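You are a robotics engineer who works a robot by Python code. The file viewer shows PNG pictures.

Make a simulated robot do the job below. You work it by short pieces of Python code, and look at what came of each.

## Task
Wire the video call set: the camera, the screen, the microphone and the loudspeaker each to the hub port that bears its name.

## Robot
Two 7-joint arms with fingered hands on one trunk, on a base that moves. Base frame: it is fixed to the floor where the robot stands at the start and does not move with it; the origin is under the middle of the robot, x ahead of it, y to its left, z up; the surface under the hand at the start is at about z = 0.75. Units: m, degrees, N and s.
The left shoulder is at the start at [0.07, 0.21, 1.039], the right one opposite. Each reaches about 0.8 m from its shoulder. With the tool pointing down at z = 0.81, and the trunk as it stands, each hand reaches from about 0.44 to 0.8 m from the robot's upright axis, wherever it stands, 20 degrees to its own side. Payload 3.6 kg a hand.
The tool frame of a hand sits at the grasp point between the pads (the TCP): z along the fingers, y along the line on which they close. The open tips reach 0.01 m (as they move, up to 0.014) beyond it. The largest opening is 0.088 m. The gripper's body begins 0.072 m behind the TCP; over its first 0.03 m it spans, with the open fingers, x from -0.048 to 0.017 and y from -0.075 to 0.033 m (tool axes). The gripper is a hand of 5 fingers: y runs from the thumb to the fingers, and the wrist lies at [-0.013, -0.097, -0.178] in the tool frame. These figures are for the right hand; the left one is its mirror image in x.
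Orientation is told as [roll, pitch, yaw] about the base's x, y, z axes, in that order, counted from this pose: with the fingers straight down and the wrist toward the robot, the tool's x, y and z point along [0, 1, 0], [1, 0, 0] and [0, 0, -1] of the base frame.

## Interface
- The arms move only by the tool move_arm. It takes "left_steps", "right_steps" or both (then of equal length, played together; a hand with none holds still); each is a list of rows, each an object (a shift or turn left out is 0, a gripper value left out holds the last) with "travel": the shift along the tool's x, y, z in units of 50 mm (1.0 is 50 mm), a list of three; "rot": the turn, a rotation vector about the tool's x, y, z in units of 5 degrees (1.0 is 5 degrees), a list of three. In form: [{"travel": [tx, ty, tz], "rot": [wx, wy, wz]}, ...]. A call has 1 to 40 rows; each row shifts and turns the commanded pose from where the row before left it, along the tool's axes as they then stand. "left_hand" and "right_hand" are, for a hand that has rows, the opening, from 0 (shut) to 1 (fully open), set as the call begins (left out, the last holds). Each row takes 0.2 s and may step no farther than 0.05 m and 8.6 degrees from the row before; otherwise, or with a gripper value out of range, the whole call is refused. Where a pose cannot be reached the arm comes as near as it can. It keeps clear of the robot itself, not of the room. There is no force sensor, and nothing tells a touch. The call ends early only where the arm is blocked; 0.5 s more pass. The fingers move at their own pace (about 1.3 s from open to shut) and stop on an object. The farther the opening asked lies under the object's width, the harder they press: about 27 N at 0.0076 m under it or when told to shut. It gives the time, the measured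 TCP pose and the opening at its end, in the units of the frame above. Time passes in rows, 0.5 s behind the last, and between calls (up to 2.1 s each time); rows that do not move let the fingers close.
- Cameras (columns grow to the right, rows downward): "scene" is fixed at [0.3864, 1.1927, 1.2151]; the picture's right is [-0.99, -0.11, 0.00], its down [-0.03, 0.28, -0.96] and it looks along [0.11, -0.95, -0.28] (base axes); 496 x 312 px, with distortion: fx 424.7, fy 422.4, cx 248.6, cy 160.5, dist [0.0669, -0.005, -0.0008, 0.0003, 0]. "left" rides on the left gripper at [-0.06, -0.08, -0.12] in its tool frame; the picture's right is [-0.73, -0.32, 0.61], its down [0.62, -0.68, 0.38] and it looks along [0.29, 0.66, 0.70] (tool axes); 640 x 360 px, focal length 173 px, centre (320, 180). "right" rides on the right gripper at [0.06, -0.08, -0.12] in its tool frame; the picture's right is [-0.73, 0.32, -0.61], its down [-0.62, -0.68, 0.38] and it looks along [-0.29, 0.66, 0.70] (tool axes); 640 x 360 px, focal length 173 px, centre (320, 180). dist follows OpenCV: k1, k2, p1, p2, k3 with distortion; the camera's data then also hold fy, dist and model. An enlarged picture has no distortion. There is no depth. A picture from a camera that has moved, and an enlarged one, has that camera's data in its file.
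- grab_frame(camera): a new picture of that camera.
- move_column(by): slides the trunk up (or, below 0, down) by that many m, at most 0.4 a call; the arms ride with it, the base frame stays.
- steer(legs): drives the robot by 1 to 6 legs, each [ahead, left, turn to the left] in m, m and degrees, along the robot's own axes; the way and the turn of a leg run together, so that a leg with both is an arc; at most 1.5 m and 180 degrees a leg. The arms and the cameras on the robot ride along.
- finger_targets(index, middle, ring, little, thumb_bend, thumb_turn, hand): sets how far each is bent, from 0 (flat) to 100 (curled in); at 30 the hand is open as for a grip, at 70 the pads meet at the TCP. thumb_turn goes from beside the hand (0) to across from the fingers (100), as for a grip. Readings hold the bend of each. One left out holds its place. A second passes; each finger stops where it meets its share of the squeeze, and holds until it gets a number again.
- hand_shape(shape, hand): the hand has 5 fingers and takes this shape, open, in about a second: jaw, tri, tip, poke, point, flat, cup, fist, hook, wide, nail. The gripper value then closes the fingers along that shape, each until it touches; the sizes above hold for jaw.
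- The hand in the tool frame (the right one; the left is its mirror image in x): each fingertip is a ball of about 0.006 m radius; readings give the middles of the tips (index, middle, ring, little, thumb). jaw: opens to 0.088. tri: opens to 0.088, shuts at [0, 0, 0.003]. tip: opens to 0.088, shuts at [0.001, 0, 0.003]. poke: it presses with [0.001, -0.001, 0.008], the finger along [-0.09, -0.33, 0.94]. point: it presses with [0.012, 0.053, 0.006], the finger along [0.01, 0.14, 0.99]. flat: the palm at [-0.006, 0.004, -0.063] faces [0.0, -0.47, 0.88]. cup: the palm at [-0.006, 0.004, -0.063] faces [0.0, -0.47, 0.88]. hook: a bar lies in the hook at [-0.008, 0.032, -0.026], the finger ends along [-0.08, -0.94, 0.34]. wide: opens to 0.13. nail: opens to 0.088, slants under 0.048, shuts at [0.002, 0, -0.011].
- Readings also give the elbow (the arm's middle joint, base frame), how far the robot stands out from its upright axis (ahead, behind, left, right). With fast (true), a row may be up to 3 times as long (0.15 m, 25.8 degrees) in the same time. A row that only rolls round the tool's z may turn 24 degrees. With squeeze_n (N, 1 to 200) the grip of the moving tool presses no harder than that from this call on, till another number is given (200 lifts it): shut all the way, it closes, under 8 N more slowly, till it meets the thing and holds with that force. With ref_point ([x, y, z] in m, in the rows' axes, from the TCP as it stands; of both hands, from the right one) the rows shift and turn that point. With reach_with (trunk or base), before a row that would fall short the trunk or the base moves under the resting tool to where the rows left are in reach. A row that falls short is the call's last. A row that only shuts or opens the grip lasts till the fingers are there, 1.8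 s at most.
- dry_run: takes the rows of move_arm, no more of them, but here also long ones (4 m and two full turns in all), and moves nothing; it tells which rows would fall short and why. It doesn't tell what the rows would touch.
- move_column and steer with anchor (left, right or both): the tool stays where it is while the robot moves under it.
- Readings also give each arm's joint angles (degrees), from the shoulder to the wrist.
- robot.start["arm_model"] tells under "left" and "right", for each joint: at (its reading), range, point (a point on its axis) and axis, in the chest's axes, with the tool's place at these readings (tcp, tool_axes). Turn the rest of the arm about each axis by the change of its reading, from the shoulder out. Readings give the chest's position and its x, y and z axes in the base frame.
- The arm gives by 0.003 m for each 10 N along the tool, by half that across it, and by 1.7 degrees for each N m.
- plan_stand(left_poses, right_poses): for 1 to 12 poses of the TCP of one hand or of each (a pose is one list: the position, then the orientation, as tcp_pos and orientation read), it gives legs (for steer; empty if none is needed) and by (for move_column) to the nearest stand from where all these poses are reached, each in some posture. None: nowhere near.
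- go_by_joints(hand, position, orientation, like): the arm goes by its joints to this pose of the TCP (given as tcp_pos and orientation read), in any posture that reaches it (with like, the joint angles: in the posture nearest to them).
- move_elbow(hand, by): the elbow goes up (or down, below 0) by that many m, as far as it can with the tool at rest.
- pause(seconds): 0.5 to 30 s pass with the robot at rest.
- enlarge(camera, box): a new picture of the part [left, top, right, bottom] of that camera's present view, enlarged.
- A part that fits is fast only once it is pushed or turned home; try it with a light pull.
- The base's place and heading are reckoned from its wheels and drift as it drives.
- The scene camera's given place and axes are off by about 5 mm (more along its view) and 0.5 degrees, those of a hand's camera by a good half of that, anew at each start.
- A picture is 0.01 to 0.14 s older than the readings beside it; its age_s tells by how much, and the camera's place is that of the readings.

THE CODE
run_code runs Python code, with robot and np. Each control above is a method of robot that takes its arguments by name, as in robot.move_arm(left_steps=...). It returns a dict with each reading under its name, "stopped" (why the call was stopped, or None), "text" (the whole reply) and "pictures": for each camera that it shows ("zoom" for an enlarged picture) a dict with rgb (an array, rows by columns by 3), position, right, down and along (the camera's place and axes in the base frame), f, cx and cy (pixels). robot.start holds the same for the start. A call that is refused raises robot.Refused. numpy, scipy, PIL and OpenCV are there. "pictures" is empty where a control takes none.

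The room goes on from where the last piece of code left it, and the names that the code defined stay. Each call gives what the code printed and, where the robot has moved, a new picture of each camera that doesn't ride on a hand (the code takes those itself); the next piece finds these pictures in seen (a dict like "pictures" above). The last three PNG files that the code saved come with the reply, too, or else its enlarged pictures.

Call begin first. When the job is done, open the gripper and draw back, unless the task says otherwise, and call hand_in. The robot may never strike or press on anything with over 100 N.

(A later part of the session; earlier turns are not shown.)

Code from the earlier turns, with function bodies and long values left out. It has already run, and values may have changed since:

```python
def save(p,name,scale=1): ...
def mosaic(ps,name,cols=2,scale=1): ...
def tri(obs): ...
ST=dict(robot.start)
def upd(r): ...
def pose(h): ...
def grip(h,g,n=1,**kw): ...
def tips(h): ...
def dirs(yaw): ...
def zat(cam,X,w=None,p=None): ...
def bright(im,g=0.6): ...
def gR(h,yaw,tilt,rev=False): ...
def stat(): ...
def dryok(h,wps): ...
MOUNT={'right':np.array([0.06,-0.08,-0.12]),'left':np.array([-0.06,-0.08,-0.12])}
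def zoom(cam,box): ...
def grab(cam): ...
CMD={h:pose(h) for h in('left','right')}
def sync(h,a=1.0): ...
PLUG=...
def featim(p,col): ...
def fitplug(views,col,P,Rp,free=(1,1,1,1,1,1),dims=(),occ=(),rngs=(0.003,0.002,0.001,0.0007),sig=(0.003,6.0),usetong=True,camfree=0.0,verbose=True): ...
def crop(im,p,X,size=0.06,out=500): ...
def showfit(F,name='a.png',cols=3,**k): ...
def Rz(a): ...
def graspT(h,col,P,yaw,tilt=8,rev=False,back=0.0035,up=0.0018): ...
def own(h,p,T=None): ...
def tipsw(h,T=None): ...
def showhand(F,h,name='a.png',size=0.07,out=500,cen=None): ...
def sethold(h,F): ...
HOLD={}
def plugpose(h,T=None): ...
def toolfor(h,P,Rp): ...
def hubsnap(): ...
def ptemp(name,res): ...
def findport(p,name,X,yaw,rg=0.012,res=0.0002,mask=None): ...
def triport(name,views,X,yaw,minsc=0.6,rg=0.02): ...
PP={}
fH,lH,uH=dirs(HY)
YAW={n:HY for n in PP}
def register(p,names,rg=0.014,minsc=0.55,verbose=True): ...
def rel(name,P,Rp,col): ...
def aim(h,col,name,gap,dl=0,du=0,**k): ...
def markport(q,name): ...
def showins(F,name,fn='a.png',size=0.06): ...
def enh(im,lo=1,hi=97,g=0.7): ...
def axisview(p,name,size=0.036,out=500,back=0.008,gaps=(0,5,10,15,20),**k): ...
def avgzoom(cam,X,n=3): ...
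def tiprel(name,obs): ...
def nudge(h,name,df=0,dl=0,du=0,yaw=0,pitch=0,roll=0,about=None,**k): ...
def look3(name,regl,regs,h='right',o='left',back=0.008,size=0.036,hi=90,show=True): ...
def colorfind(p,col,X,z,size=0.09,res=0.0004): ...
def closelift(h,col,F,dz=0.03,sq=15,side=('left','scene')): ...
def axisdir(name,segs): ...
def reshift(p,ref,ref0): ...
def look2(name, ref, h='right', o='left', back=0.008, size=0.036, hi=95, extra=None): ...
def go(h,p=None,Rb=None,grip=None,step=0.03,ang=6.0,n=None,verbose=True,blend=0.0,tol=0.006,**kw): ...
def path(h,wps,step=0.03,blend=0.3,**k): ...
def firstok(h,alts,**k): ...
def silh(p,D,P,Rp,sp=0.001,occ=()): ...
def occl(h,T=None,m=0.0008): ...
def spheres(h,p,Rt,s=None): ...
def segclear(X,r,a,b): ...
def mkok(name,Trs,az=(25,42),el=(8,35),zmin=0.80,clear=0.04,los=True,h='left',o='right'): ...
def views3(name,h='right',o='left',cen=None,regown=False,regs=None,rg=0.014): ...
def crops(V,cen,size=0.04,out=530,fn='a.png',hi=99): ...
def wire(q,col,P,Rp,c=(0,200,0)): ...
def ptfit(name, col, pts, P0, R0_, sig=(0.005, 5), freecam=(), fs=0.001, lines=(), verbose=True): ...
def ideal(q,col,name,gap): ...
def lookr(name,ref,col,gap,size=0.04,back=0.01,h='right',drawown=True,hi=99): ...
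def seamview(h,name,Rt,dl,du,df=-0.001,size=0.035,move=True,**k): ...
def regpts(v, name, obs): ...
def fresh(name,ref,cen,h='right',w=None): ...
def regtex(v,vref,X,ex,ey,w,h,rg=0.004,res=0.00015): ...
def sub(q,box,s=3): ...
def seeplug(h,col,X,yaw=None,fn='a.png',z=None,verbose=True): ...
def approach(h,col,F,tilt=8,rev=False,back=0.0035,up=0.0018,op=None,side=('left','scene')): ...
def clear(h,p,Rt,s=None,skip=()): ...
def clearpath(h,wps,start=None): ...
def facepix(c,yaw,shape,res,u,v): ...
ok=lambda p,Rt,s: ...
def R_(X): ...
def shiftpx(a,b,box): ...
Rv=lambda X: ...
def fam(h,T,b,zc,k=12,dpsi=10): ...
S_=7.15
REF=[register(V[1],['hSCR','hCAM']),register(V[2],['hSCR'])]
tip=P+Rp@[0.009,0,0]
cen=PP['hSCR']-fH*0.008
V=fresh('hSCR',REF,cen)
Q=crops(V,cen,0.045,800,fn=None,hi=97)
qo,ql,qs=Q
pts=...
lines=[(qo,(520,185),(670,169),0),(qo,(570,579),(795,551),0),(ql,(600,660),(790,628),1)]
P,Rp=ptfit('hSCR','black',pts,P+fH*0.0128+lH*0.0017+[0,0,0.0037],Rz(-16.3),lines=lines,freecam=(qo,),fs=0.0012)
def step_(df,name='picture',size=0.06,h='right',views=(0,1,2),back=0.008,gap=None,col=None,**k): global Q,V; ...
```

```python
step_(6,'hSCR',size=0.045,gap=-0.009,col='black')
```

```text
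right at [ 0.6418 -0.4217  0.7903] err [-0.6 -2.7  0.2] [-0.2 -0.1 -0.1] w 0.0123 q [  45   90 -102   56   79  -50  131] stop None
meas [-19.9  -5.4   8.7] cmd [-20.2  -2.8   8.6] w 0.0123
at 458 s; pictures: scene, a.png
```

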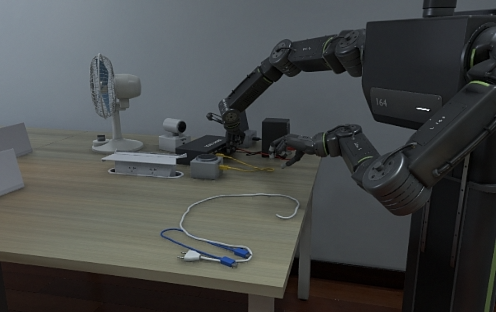

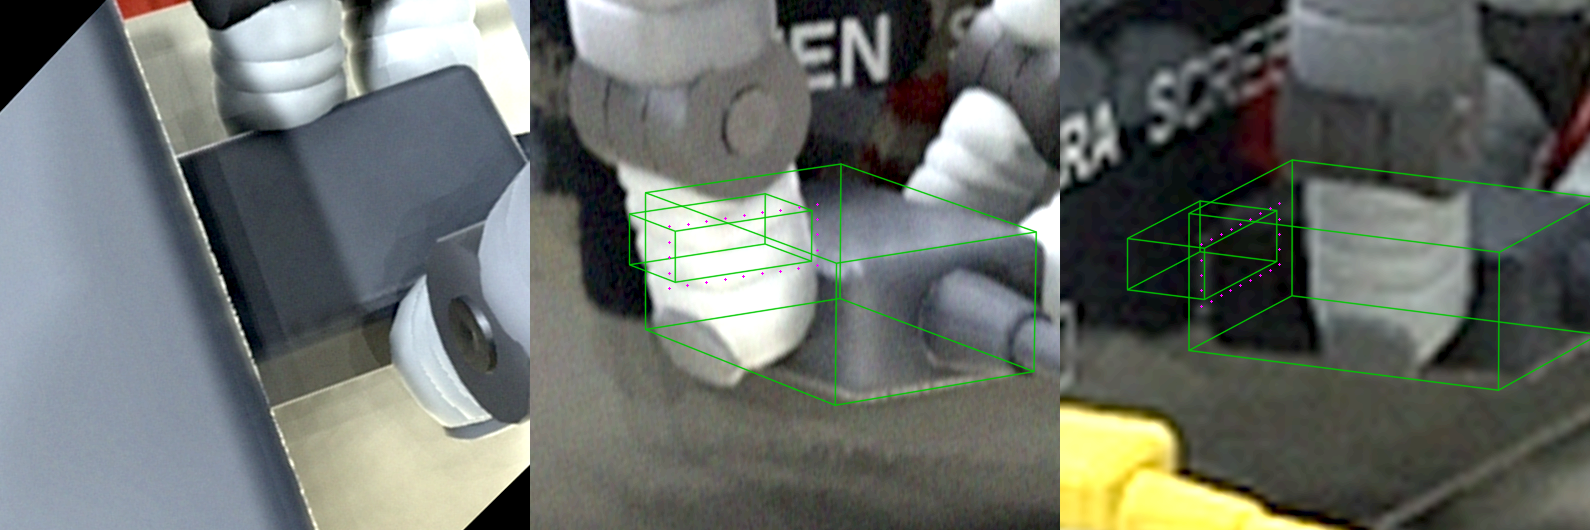

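```python
Qb=Q
step_(4,'hSCR',size=0.045,gap=-0.009,col='black')
print('scene thumb',shiftpx(Qb[2],Q[2],(240,170,420,380)),'scene text',shiftpx(Qb[2],Q[2],(5,40,200,180)),'left plug',shiftpx(Qb[1],Q[1],(280,240,520,410)),'left text',shiftpx(Qb[1],Q[1],(290,5,370,100)))
```

```text
right at [ 0.6433 -0.4217  0.792 ] err [-2.9 -1.5  1.9] [-0.2 -0.1 -0.2] w 0.0129 q [  45   90 -101   55   80  -50  130] stop None
meas [-18.6  -5.1  10.4] cmd [-16.2  -2.8   8.6] w 0.0132
scene thumb (-20, 1, 0.99) scene text (0, 0, 0.96) left plug (-19, 3, 0.95) left text (-6, 3, 0.98)
at 459 s; pictures: scene, a.png
```

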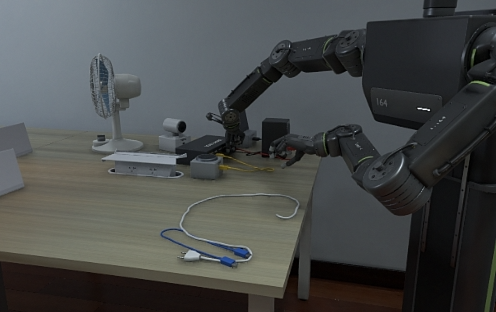

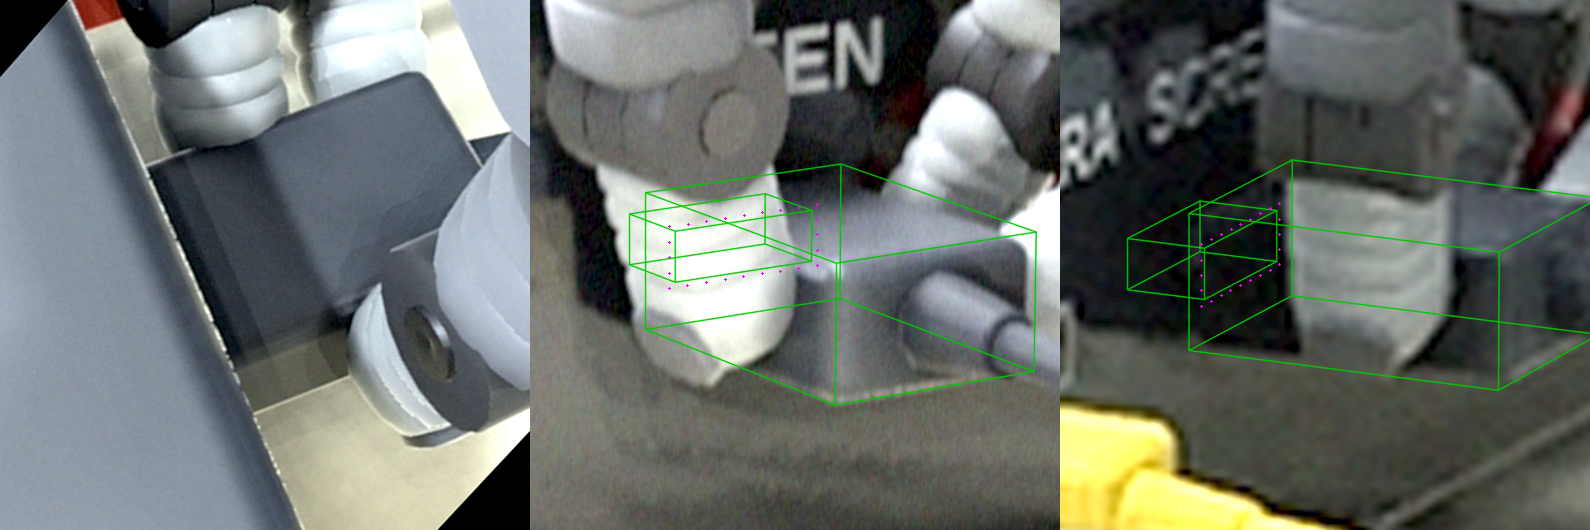

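```python
Qb=Q
step_(2,'hSCR',size=0.045,gap=-0.009,col='black')
print('scene thumb',shiftpx(Qb[2],Q[2],(220,170,400,380)),'scene text',shiftpx(Qb[2],Q[2],(5,40,180,180)),'left plug',shiftpx(Qb[1],Q[1],(280,240,500,410)),'left text',shiftpx(Qb[1],Q[1],(280,5,360,100)))
```

```text
right at [ 0.6453 -0.4219  0.7914] err [-2.9 -1.2  1.3] [-0.2  0.1 -0.2] w 0.0135 q [  45   89 -101   54   80  -50  129] stop None
meas [-16.3  -4.8   9.8] cmd [-14.2  -2.8   8.6] w 0.0134
scene thumb (-12, -1, 0.99) scene text (0, 0, 0.97) left plug (-13, 3, 0.96) left text (-4, 3, 0.96)
at 460 s; pictures: scene, a.png
```

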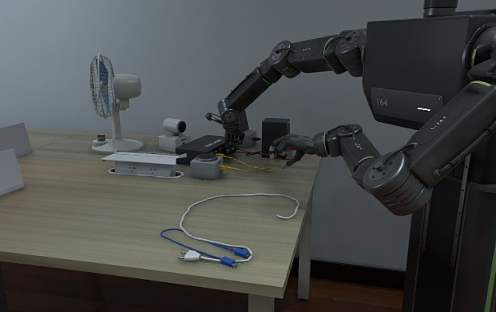

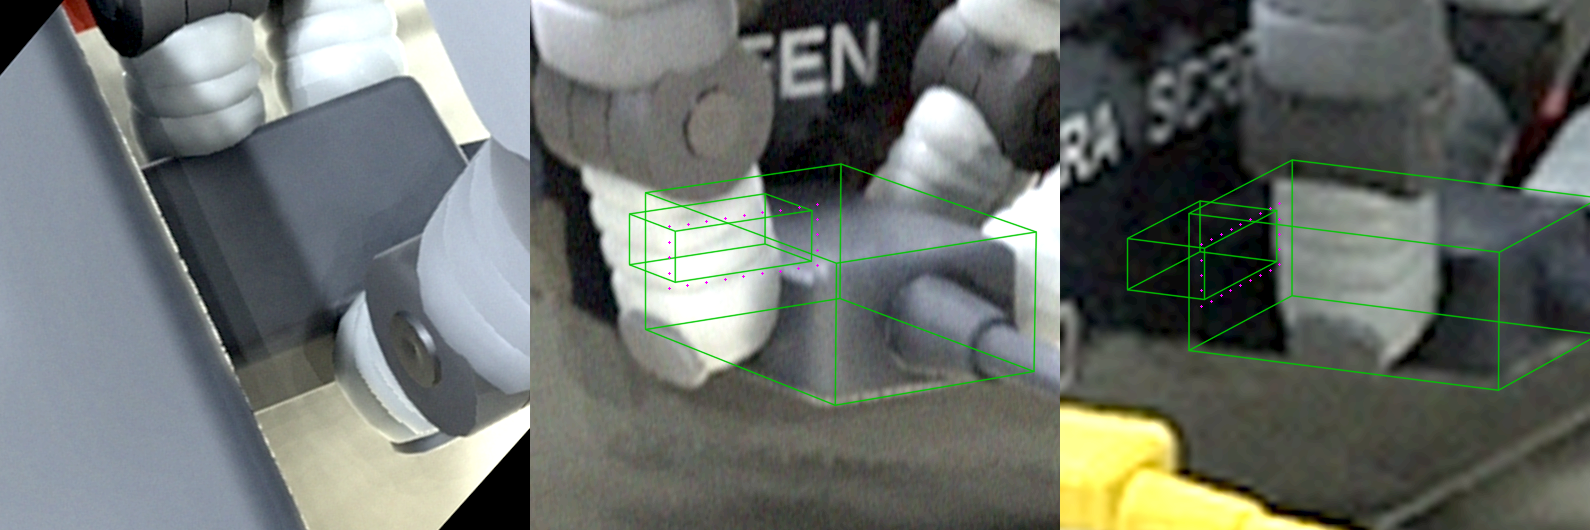

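```python
Qb=Q
step_(-8,'hSCR',size=0.045,gap=-0.009,col='black')
print('scene thumb',shiftpx(Qb[2],Q[2],(210,170,380,380)),'scene text',shiftpx(Qb[2],Q[2],(5,40,170,180)),'left plug',shiftpx(Qb[1],Q[1],(280,240,480,410)),'left text',shiftpx(Qb[1],Q[1],(280,5,360,100)))
```

```text
right at [ 0.642 -0.42   0.79 ] err [ 1.5 -1.5 -0.1] [-0.1 -0.3 -0.1] w 0.0128 q [  45   91 -101   57   78  -50  132] stop None
meas [-20.6  -3.7   8.5] cmd [-22.2  -2.8   8.6] w 0.0128
scene thumb (1, 6, 0.98) scene text (0, 0, 0.92) left plug (5, -2, 0.96) left text (14, -5, 0.85)
at 462 s; pictures: scene, a.png
```

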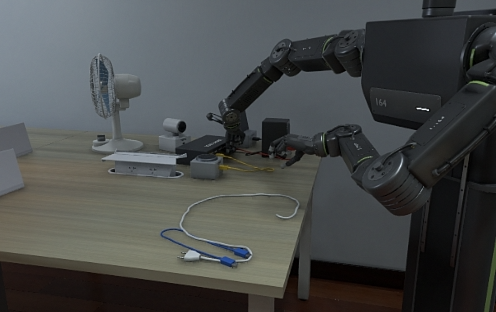

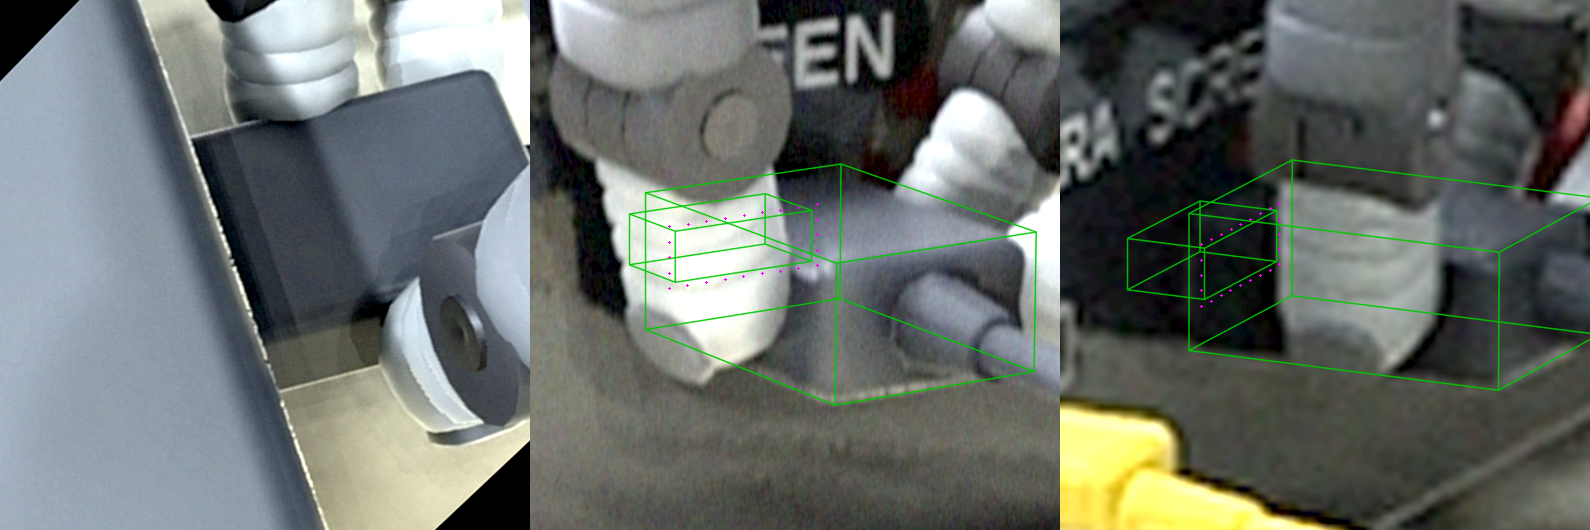

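```python
nudge('right','hSCR',df=2.0,n=2,tol=0.02)
grip('right',(0.020+0.007)/0.088,3);tips('right')
nudge('right','hSCR',df=-3,du=16,dl=1,n=4,tol=0.02)
nudge('right','hSCR',df=-8,du=25,step=0.012)
Rt=CMD['right'][1];cpos=CMD['right'][0]+Rt@MOUNT['right'];d=Rz(-16.3).T@(cpos-PP['hSCR']);print(d)
q=seamview('right','hSCR',Rt,d[1],d[2],df=-0.003,size=0.05)
V=fresh('hSCR',REF,PP['hSCR']-fH*0.012)
Q=crops(V[1:],PP['hSCR']-fH*0.012,0.07,530,fn=None,hi=97);mosaic([q]+Q,'a.png',3)
```

```text
right at [ 0.6424 -0.42    0.7902] err [-0.  -1.   0.1] [-0.1 -0.1 -0.2] w 0.0129 q [  45   90 -101   56   79  -50  131] stop None
right tri w 0.0284 bend [57.0, 59.0, 95.0, 97.0, 56.0, 100.0] tips [[0.0065, 0.0203, 0.0037], [-0.0072, 0.0189, 0.0035], [-0.0206, -0.0063, -0.0473], [-0.0298, -0.0074, -0.0532], [0.0015, -0.0212, 0.0018]]
right at [ 0.64   -0.4188  0.8085] err [ 0.2 -1.6  2.4] [-0.1 -0.3 -0.1] w 0.0291 q [ 46  94 -99  61  76 -53 132] stop None
right at [ 0.632  -0.4151  0.8322] err [-0.1 -0.1  1.1] [-0.1 -0.3 -0.1] w 0.0291 q [ 47  99 -96  68  73 -56 133] stop None
[0.0073 0.0759 0.1795]
right at [ 0.6223 -0.4129  0.8312] err [ 0.1 -0.8  0.1] [-0.1 -0.4 -0.1] w 0.0291 q [ 48 101 -97  72  71 -57 135] stop None
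at 469 s; pictures: scene, a.png
```

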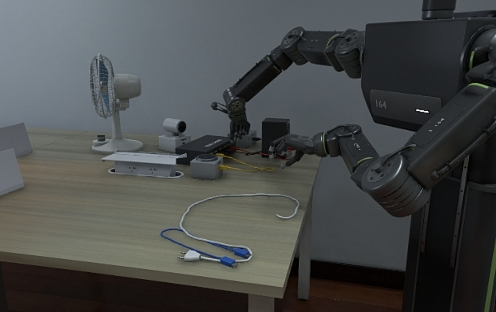

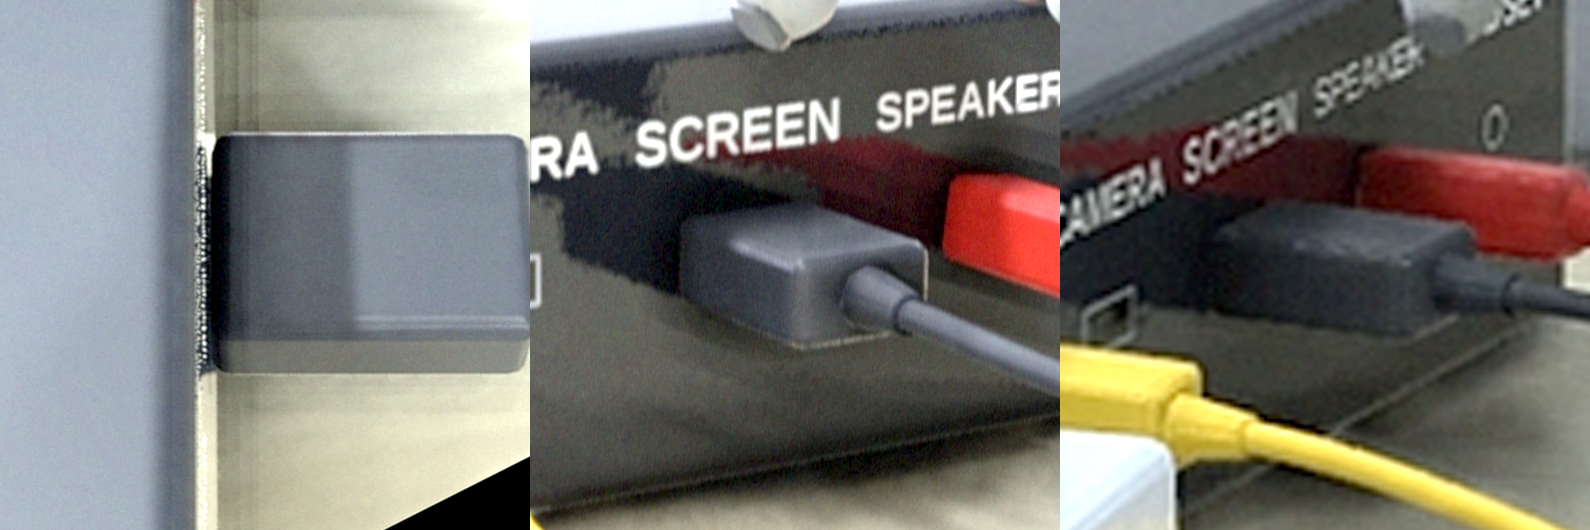

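```python
q=seamview('right','hSCR',Rt,d[1],d[2],df=0.0008,size=0.03)
qs_=[q]+[seamview('right',n,Rt,0,0,move=False,size=0.03) for n in('hSPK','hMIC')]
mosaic(qs_,'a.png',3)
```

```text
right at [ 0.6255 -0.4141  0.8326] err [-0.3 -1.   1.5] [-0.1 -0.3 -0.1] w 0.0291 q [ 48 101 -97  70  72 -57 134] stop None
at 470 s; pictures: scene, a.png
```

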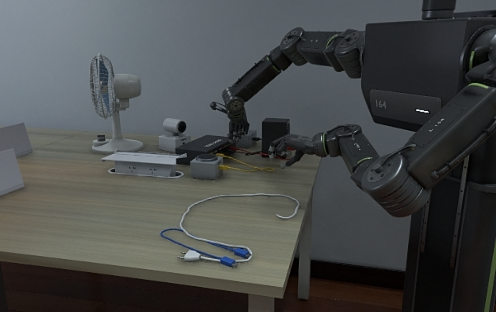

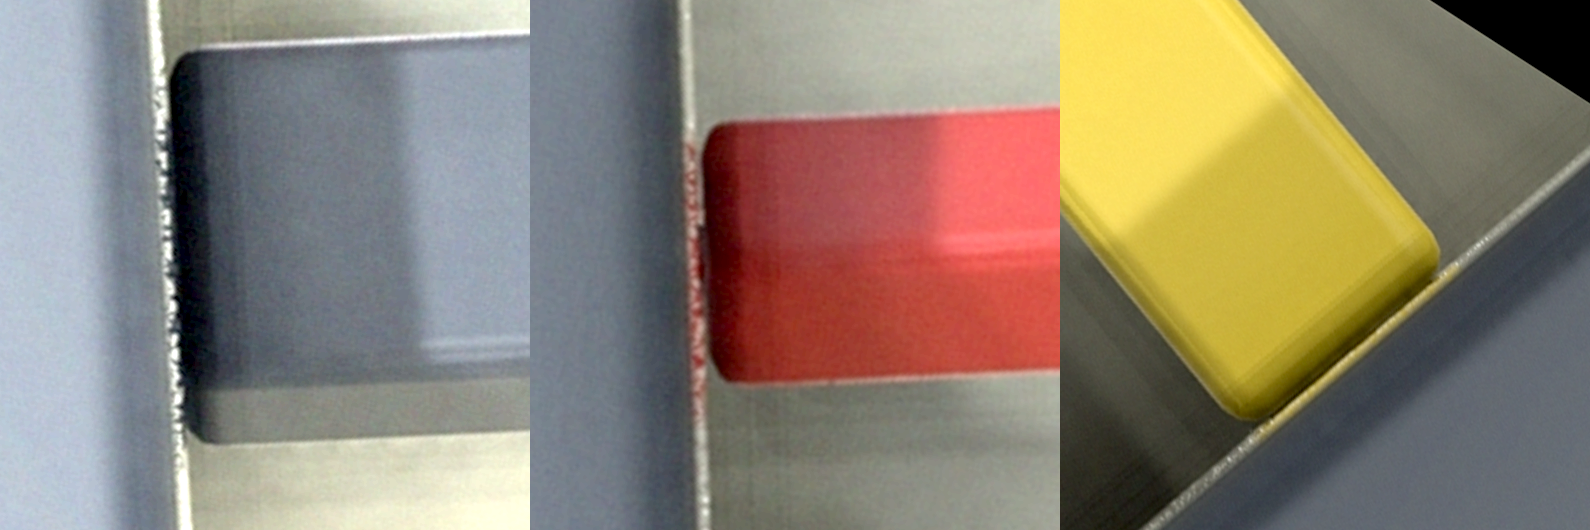

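```python
sync('right');sync('left')
p0,Ra=CMD['right']
path('right',[(p0+[-0.01,0.01,0.08],Ra),([0.60,-0.25,0.95],[0,0,-60])])
firstok('left',[[([0.48,0.1,0.885],[0,-40,-10]),([0.48,0.40,1.0],[0,-20,10]),([0.28,0.68,1.02],[0,-10,40])]])
stat()
pg,Rg=graspT('right','blue',np.array([0.503,0.40,0.757]),152,8);ph,Rh=graspT('right','blue',PP['hCAM']-fH*0.03,-16.3,8)
w=[([0.62,0.05,0.95],[0,0,0]),(pg+[0,0,0.12],Rg),(pg,Rg),(pg+[0,0,0.08],Rg),([0.57,0.1,0.87],gR('right',95,8)),([0.57,-0.2,0.87],gR('right',35,8)),(ph+[0,0,0.07],Rh),(ph,Rh)]
print(dryok('right',w))
z=zoom('scene',[150,205,270,281]);save(dict(rgb=bright(z['rgb'])),'c.png',2)
```

```text
right at [ 0.6159 -0.4051  0.9122] err [ 0.3 -1.  -0.6] [-0.1  0.  -0. ] w 0.0291 q [ 50 112 -87  82  70 -68 130] stop None
right at [ 0.6002 -0.2493  0.9492] err [ 0.2  0.7 -0.8] [-0.1  0.1 -0. ] w 0.0291 q [ 49 122 -78 117  58 -67 108] stop None
left at [0.4803 0.0989 0.8852] err [ 0.3 -1.1  0.2] [ 0.  -0.3 -0. ] w 0.0246 q [ 36  -6 -94 100 -32 -62  71] stop None
left at [0.4813 0.3977 1.0008] err [ 1.3 -2.3  0.8] [0.4 0.2 0. ] w 0.0246 q [ 61  25 -68 122  22 -81  58] stop None
left at [0.2795 0.6821 1.0206] err [-0.5  2.1  0.6] [0. 0. 0.] w 0.0246 q [ 78  80 -76 128  50 -66  61] stop None
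left [0.2795, 0.6821, 1.0206] [0.0, -10.0, 40.0] q [78.2, 80.1, -75.7, 128.4, 50.3, -66.5, 60.6] elb [-0.115, 0.6469, 1.1614] w 0.0246
right [0.6002, -0.2488, 0.9494] [-0.1, 0.1, -59.9] q [49.4, 122.1, -77.6, 116.5, 58.4, -66.5, 108.0] elb [0.3021, -0.2692, 1.2678] w 0.0291
base [0.053, 0.1446, 34.9] chest [0.0532, 0.1446, 1.1716] t 481.2
every row is in reach
at 481 s; pictures: scene, c.png
```

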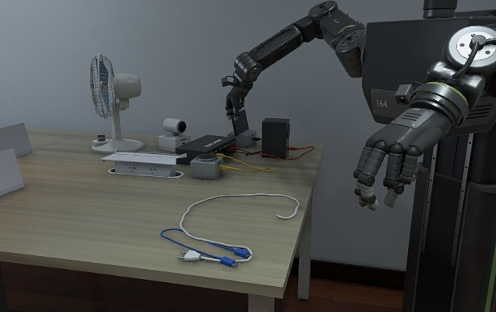

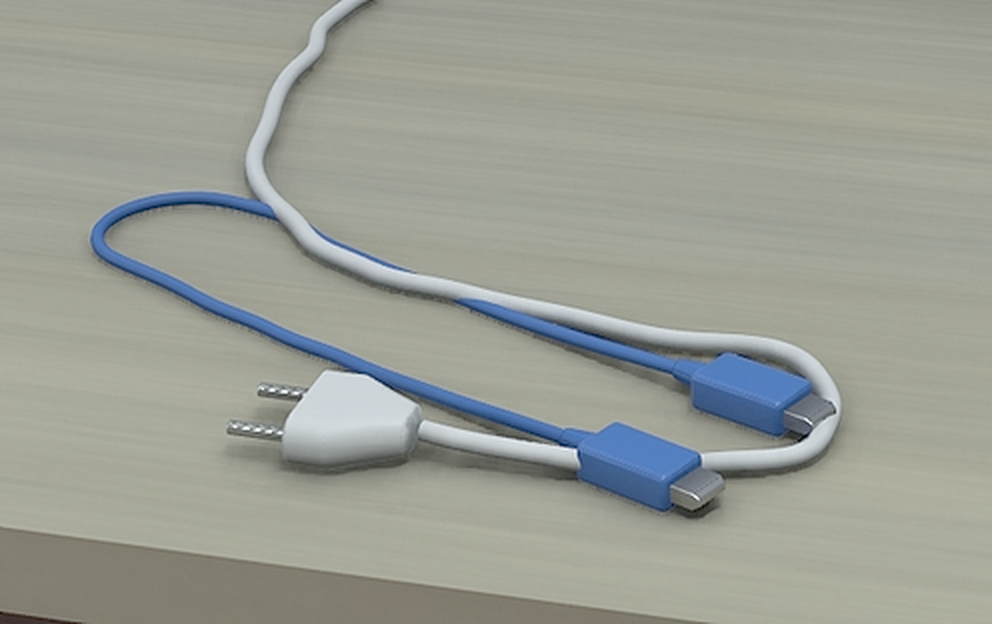

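```python
pg,Rg=graspT('right','blue',np.array([0.479,0.359,0.757]),152,8)
path('right',[([0.62,0.05,0.95],[0,0,0]),(pg+[0,0,0.12],Rg),(pg+[0,0,0.06],Rg)],grip=0.0255/0.088);upd(robot.pause(seconds=0.5));stat()
X=np.array([0.492,0.352,0.757])
v=own('right',zat('right',X));zs=zat('scene',X)
Q=crops([v,zs],X,0.08,800,fn=None);mosaic(Q,'a.png',2)
```

```text
right at [0.6194 0.0509 0.9506] err [-0.6  0.9  0.6] [ 0.1  0.2 -0.1] w 0.0235 q [ 47  94 -58 132  48 -73  83] stop None
right at [0.4962 0.3506 0.8791] err [ 0.7  0.4 -2.7] [-0.3  0.5 -0.1] w 0.0235 q [ 54  47 -70 117  47 -61  45] stop None
right at [0.496  0.3495 0.8196] err [ 0.5 -0.7 -2.2] [0.2 0.2 0. ] w 0.0235 q [ 48  45 -72 111  41 -53  44] stop None
left [0.2789, 0.6824, 1.0207] [0.0, -10.0, 40.1] q [78.1, 80.3, -75.7, 128.8, 50.1, -66.6, 60.9] elb [-0.1155, 0.6464, 1.1638] w 0.0246
right [0.4962, 0.3495, 0.8195] [8.2, -0.1, 62.0] q [47.8, 45.3, -72.0, 110.9, 40.5, -53.4, 43.5] elb [0.49, -0.0472, 1.0239] w 0.0235
base [0.0531, 0.1446, 34.9] chest [0.0535, 0.1478, 1.1736] t 489.4
at 489 s; pictures: scene, a.png
```

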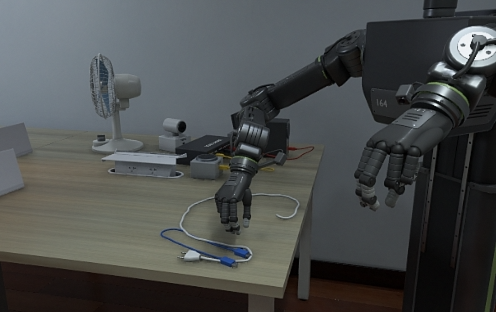

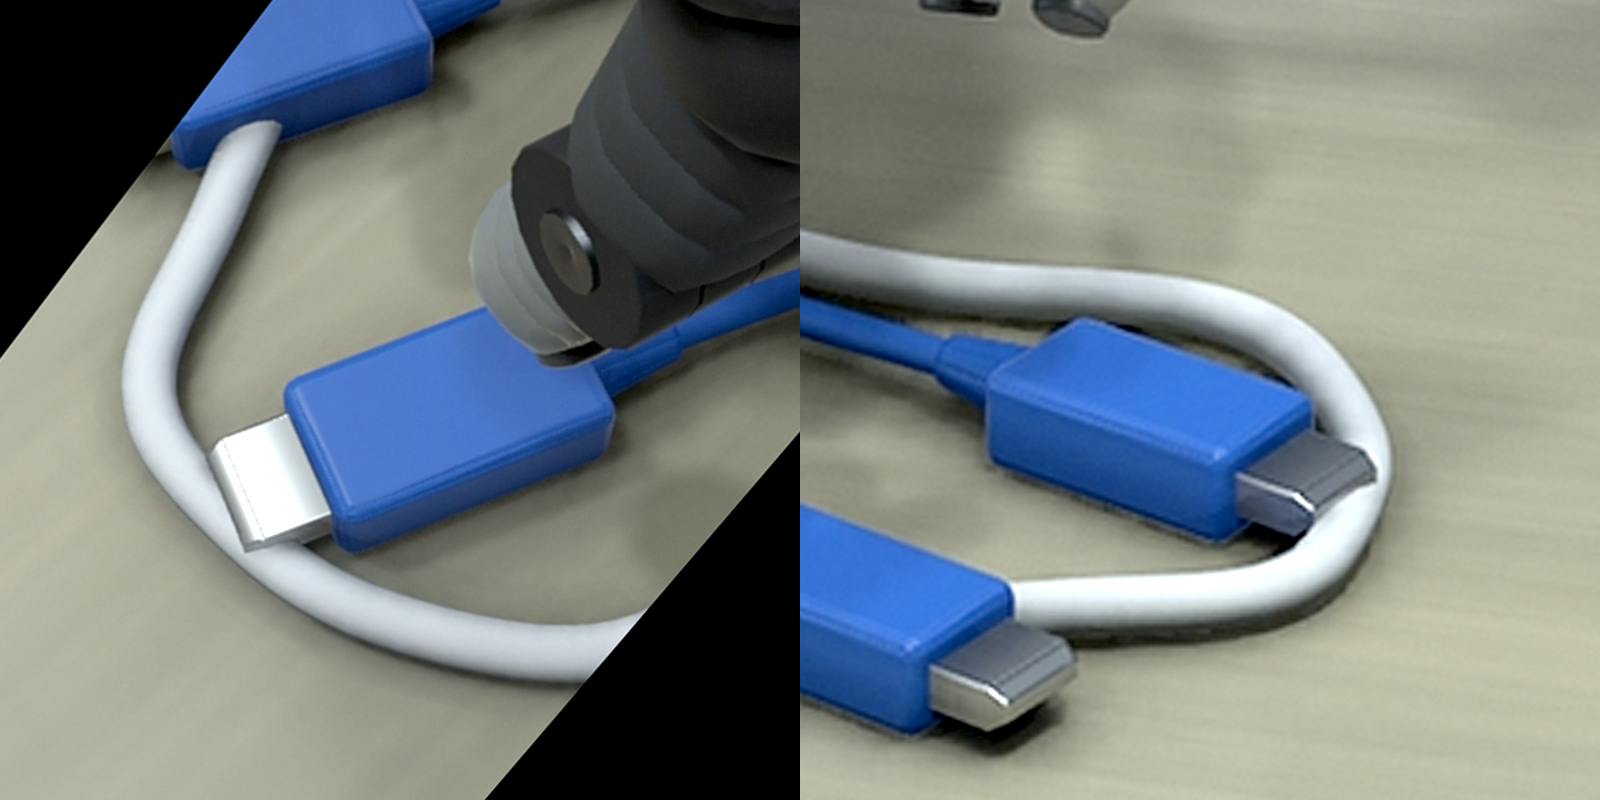

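```python
PLUG['blue']['Lt']=0.009
qo,qs=Q
for nm,a,b in (('root top right',(287,415),(438,473)),('root top left',(330,513),(510,428)),('shoulder top right',(230,436),(500,497)),('shoulder top left',(263,540),(563,452))):
    X_,e=tri([(qo,*a),(qs,*b)]);print(nm,X_,e)
F=seeplug('right','blue',[0.492,0.352,0.757],152)
G=fitplug([F['views'][0],zs],'blue',F['P']-[0,0,0.003],F['R'],free=(1,1,0,0,0,1),dims=('L','W','H'),usetong=False,occ=occl('right'),camfree=0.005,rngs=(0.008,0.005,0.003,0.002,0.001,0.0007))
print(G['D']);showhand(G,'right','b.png')
```

```text
root top right [0.486  0.3609 0.7535] [0.0011, 0.0011]
root top left [0.4802 0.3507 0.7536] [0.0009, 0.0009]
shoulder top right [0.48   0.364  0.7532] [0.0005, 0.0005]
shoulder top left [0.4742 0.3541 0.7531] [0.0012, 0.0012]
blue P [0.4818 0.3549 0.7535] ypr [151.4   0.    0. ] n [55] med 0.14 {} 
blue P [0.4817 0.355  0.7535] ypr [151.7   0.    0. ] n [57 65] med 0.02 {'L': np.float64(0.0295), 'W': np.float64(0.0168), 'H': np.float64(0.0101)} [-0.  -0.   2.8 -1.8]
{'L': np.float64(0.02953431922431329), 'W': np.float64(0.016823625030584526), 'H': np.float64(0.01013548844134257), 'Lt': 0.009, 'w': 0.012, 'h': 0.0045, 'round': False}
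at 489 s; pictures: a.png, b.png
```

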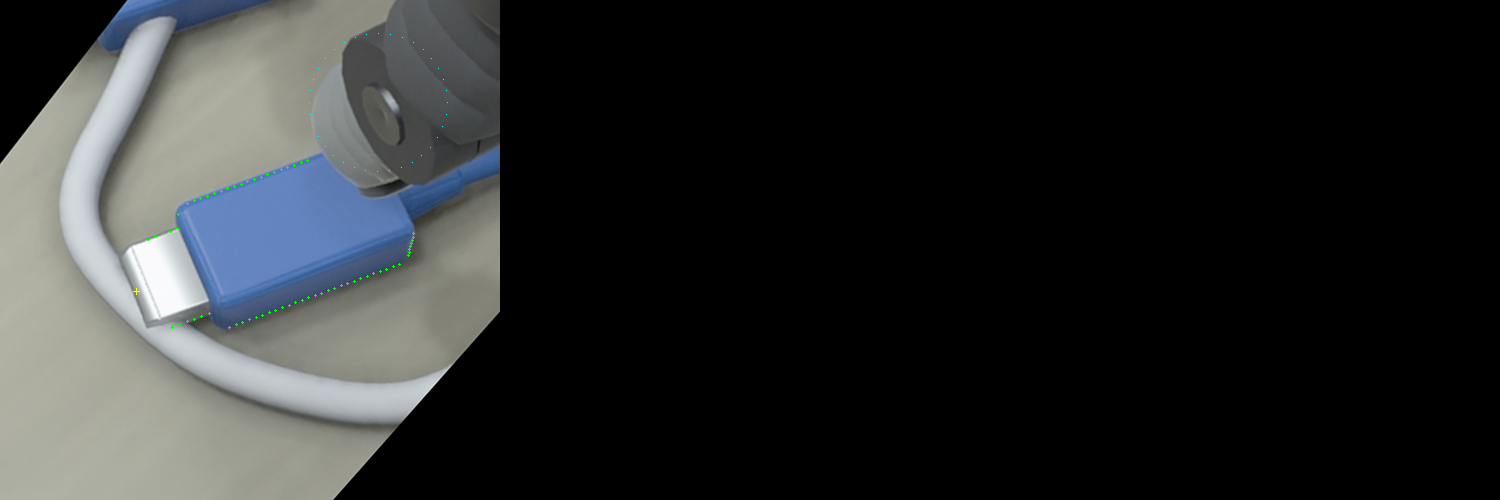

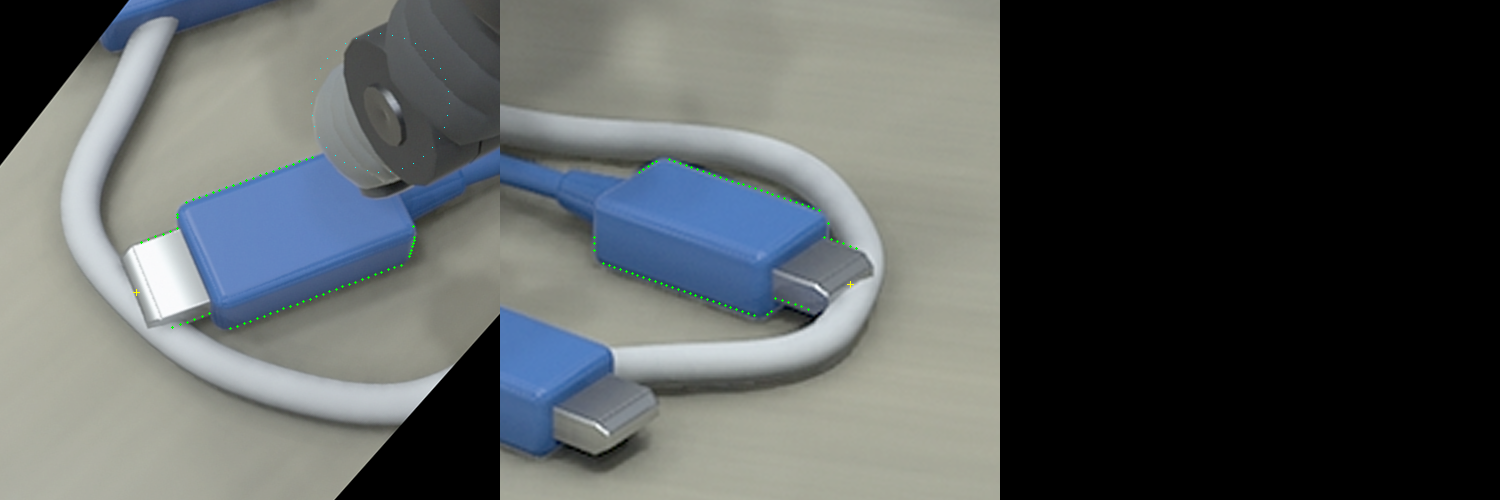

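```python
PLUG['blue'].update(L=0.0295,W=0.0168,H=0.0105)
F=seeplug('right','blue',F['C'],F['yaw'],fn=None)
F=approach('right','blue',F,tilt=8,back=0.004,up=0.0022,side=('scene','left'))
```

```text
blue P [0.4818 0.355  0.7532] ypr [151.9   0.    0. ] n [59] med 0.03 {} 
right at [0.4975 0.3467 0.7795] err [-1.2  0.7 -1.9] [0.2 0.1 0. ] w 0.0251 q [ 44  44 -73 106  37 -48  43] stop None
blue P [0.4831 0.3541 0.7532] ypr [151.2   0.    0. ] n [48] med 0.07 {} 
right at [0.4994 0.3448 0.7664] err [-0.5 -0.1 -1. ] [0.1 0.3 0.2] w 0.0251 q [ 43  44 -73 105  36 -47  43] stop None
blue P [0.4831 0.3549 0.7532] ypr [150.9   0.    0. ] n [49] med 0.12 {} 
right at [0.4996 0.3454 0.7618] err [-0.2 -0.2  0.4] [ 0.2  0.1 -0. ] w 0.0251 q [ 42  43 -73 104  35 -47  43] stop None
blue P [0.4824 0.3547 0.7532] ypr [151.1   0.    0. ] n [49] med 0.10 {} 
left over [-0.7 -0.1  0. ]
right tri w 0.0251 bend [58.0, 58.0, 95.0, 96.0, 59.0, 100.0] tips [[0.0072, 0.0202, 0.0034], [-0.0074, 0.0189, 0.0035], [-0.0215, -0.0057, -0.046], [-0.0313, -0.0068, -0.0526], [-0.0002, -0.0199, 0.0024]]
at 493 s; pictures: scene, a.png
```

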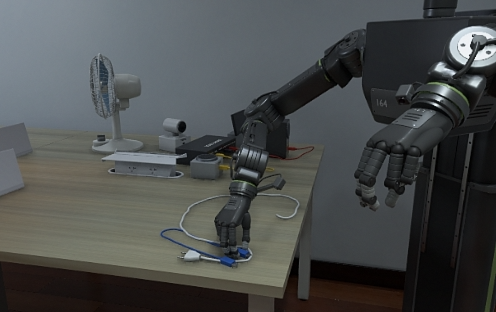

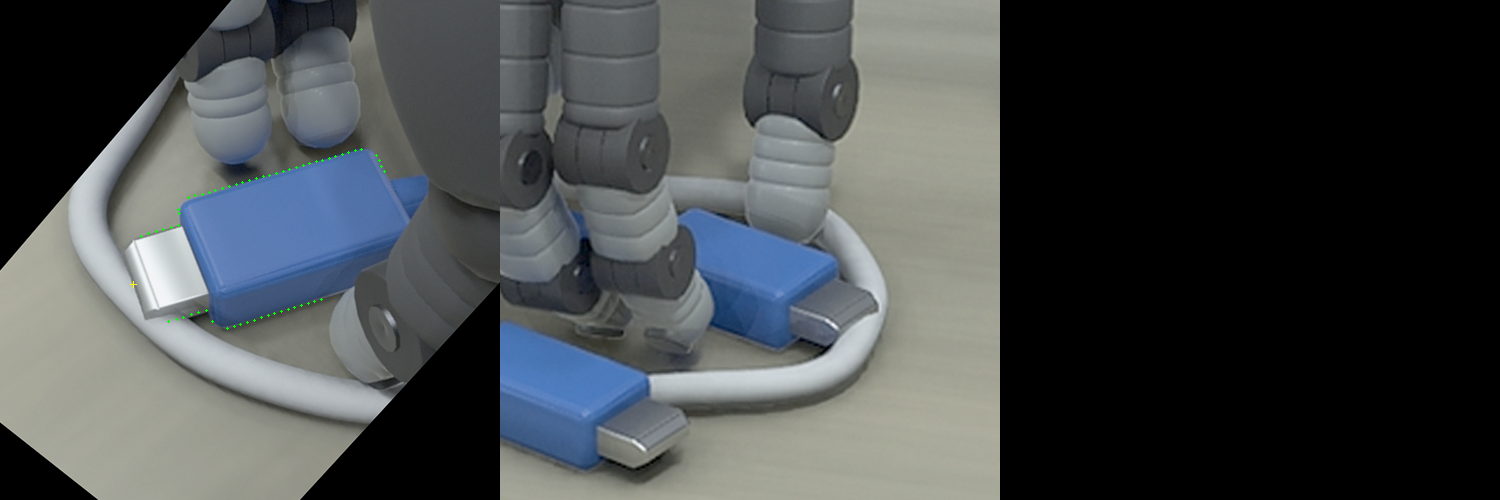

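```python
go('right',CMD['right'][0]+[-0.0004,0,-0.0006],n=1)
G=closelift('right','blue',F,dz=0.03,sq=15,side=('scene',))
print(HOLD['right'])
c=G['P']-G['R'][:,0]*0.005
V=[own('right',zat('right',c)),zat('scene',c)]
Q=crops(V,c,0.05,800,fn=None);mosaic(Q,'b.png',2)
```

```text
right at [0.4995 0.3454 0.7618] err [ 0.1 -0.2  1. ] [ 0.   0.2 -0. ] w 0.0251 q [ 42  43 -73 104  35 -47  43] stop None
right at [0.4992 0.346  0.7906] err [-0.2  0.4 -0.2] [ 0.1  0.2 -0. ] w 0.0117 q [ 45  45 -73 108  37 -50  44] stop None
right tri w 0.0117 bend [64.0, 65.0, 100.0, 100.0, 65.0, 100.0] tips [[0.0075, 0.0119, 0.0034], [-0.0077, 0.0121, 0.0029], [-0.0204, -0.0062, -0.0532], [-0.0311, -0.0058, -0.0587], [0.0, -0.0124, 0.0037]]
blue P [0.4817 0.3546 0.7863] ypr [151.   -6.3   2.6] n [24 28] med 0.12 {} [ 0.  -0.   2.9 -4.3]
hold [ 0.019  -0.0007  0.0073]
(array([ 0.019 , -0.0007,  0.0073]), array([[ 0.9996, -0.0001,  0.0299],
       [-0.0014, -0.999 ,  0.0451],
       [ 0.0299, -0.0451, -0.9985]]))
at 497 s; pictures: scene, a.png, b.png
```

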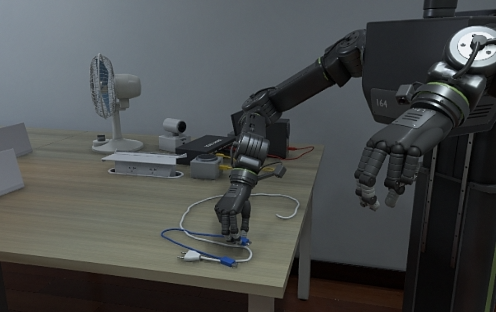

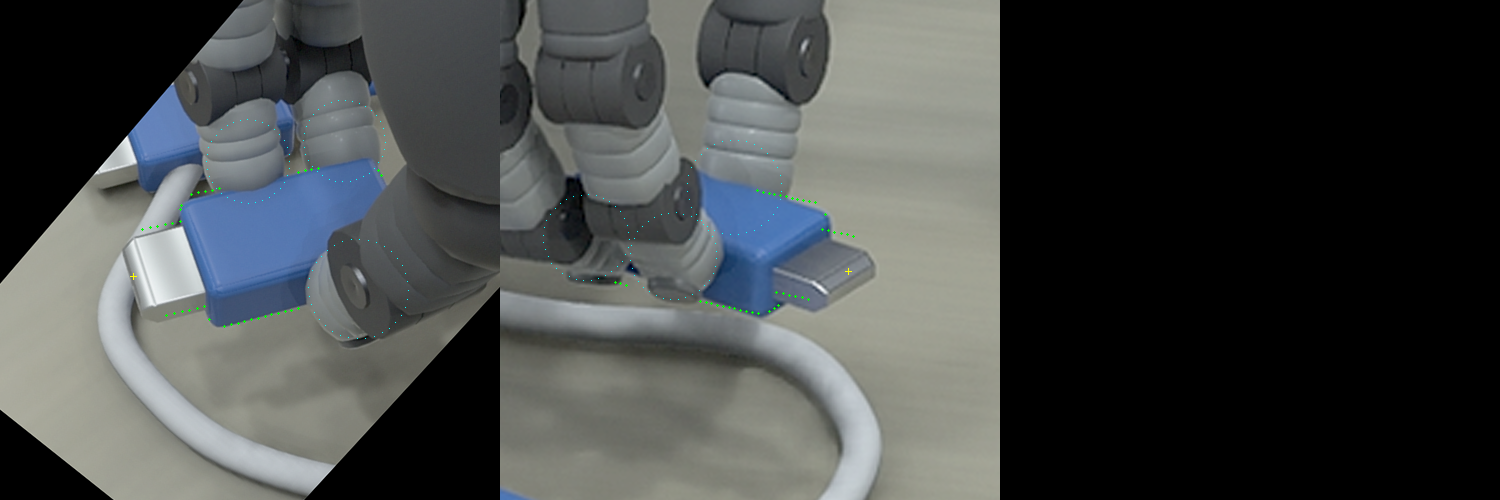

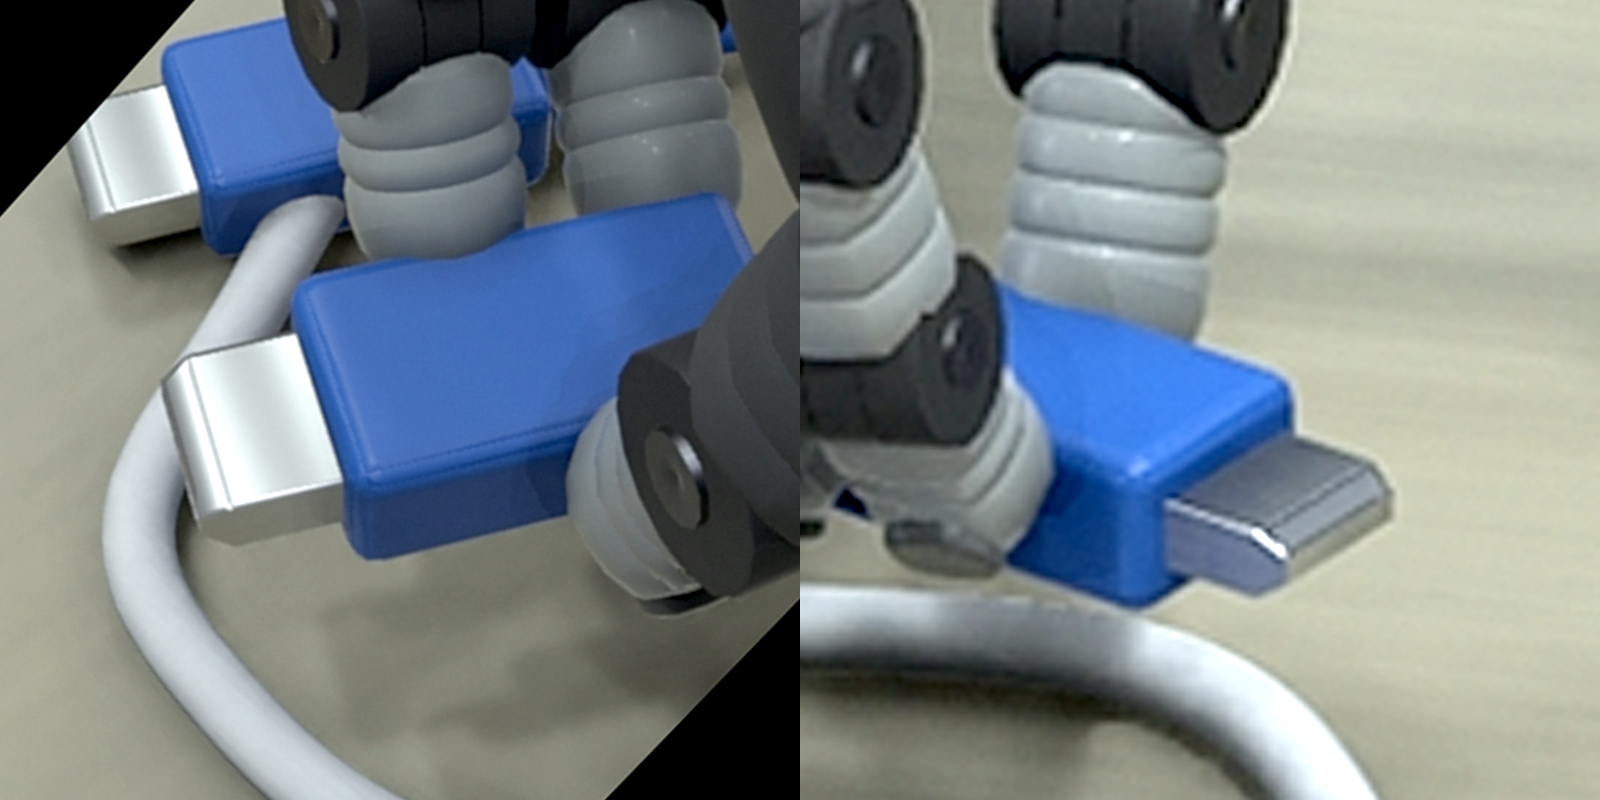

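```python
qo,qs=Q;S_=7.15
pts=[(qo,343,480,(0,6,2.25)),(qo,343,520,(0,6,-2.25)),(qo,295,333,(0,-6,2.25)),(qo,232,506,(S_,6,2.25)),(qo,233,545,(S_,6,-2.25)),(qo,188,357,(S_,-6,2.25)),
(qs,365,502,(0,-6,2.25)),(qs,365,567,(0,-6,-2.25)),(qs,457,533,(S_,-6,2.25)),(qs,456,598,(S_,-6,-2.25)),(qs,490,434,(0,6,2.25)),(qs,572,464,(S_,6,2.25))]
lines=[(qo,(320,273),(700,194),0),(qo,(385,558),(565,515),0),(qs,(210,567),(325,603),0),(qs,(400,345),(480,375),0)]
PP['tmp']=G['P'].copy();YAW['tmp']=151
P,Rp=ptfit('tmp','blue',pts,G['P'],Rz(151),freecam=(qs,),fs=0.005,sig=(0.0008,5),lines=lines)
sethold('right',dict(P=P,R=Rp));print(HOLD['right'])
```

```text
res mm [0.24 0.18 0.38 0.25 0.16 0.41 0.09 0.13 0.1  0.14 0.44 0.19] lines [ 0.2 -0.9  1.6 -1.2] sd rpy [0.9 0.5 0.4] cam [-2.3 -1.6  4. ]
tmp tip(f,l,u) mm [ 9.15 -0.52 -1.13] face [ 0.15 -0.19 -1.25] ypr [-2.1 -0.7  0.9]
hold [ 0.019  -0.0005  0.0085]
(array([ 0.019 , -0.0005,  0.0085]), array([[ 0.9914,  0.0362,  0.1258],
       [ 0.0345, -0.9993,  0.0152],
       [ 0.1262, -0.0107, -0.9919]]))
at 497 s; pictures: none, as the robot has not moved
```

```python
ph,Rh=toolfor('right',PP['hCAM']-fH*0.04,Rz(-16.3));p0,Ra=CMD['right']
w=[(p0+[0,0,0.06],Ra),([0.55,0.1,0.87],gR('right',95,8)),([0.56,-0.15,0.87],gR('right',45,8)),([0.59,-0.30,0.86],gR('right',10,8)),(ph+[0,0,0.06],Rh),(ph+fH*0.035,Rh)]
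print(dryok('right',w));clearpath('right',w)
path('right',w[:3],step=0.025);upd(robot.pause(seconds=0.5));stat()
```

```text
every row is in reach
[0.499 0.346 0.851] {}
[0.55 0.1  0.87] {}
[ 0.56 -0.15  0.87] {}
[ 0.59 -0.3   0.86] {'mic': (53, 0)}
[ 0.616 -0.368  0.848] {'hub': (56, 0)}
[ 0.649 -0.378  0.788] {'hub': (11, 2)}
right at [0.5007 0.3439 0.8519] err [ 1.3 -1.7  1.1] [0.  0.1 0.1] w 0.0117 q [ 50  47 -70 115  44 -58  45] stop None
right at [0.5503 0.0978 0.8683] err [ 0.3 -2.2 -1.7] [0.2 0.2 0.1] w 0.0116 q [ 30  88 -61 139  24 -66 103] stop None
right at [ 0.5607 -0.1496  0.8703] err [0.7 0.4 0.3] [-0.4  0.2 -0.2] w 0.0116 q [ 29 117 -80 133  27 -56 142] stop None
left [0.2797, 0.6806, 1.0209] [0.1, -10.0, 40.1] q [78.2, 80.1, -75.6, 128.6, 50.4, -66.7, 60.7] elb [-0.115, 0.6488, 1.1647] w 0.0246
right [0.5606, -0.1494, 0.8703] [7.7, 0.0, -44.9] q [29.4, 116.9, -79.7, 132.8, 26.8, -55.5, 141.6] elb [0.3493, -0.2494, 1.2735] w 0.0116
base [0.053, 0.1446, 34.9] chest [0.0533, 0.1456, 1.172] t 504.5
at 504 s; pictures: scene
```

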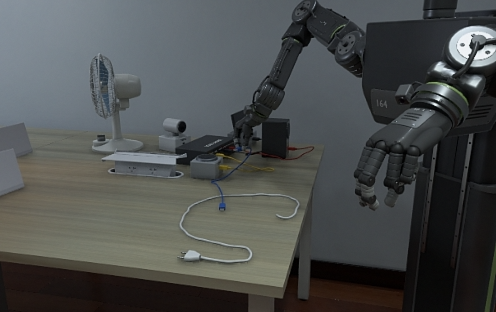

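```python
z=zoom('scene',[160,125,310,220]);save(dict(rgb=bright(z['rgb'])),'c.png',2)
pr=grab('right');save(dict(rgb=bright(pr['rgb'])),'b.png',2)
```

```text
at 504 s; pictures: c.png, b.png
```

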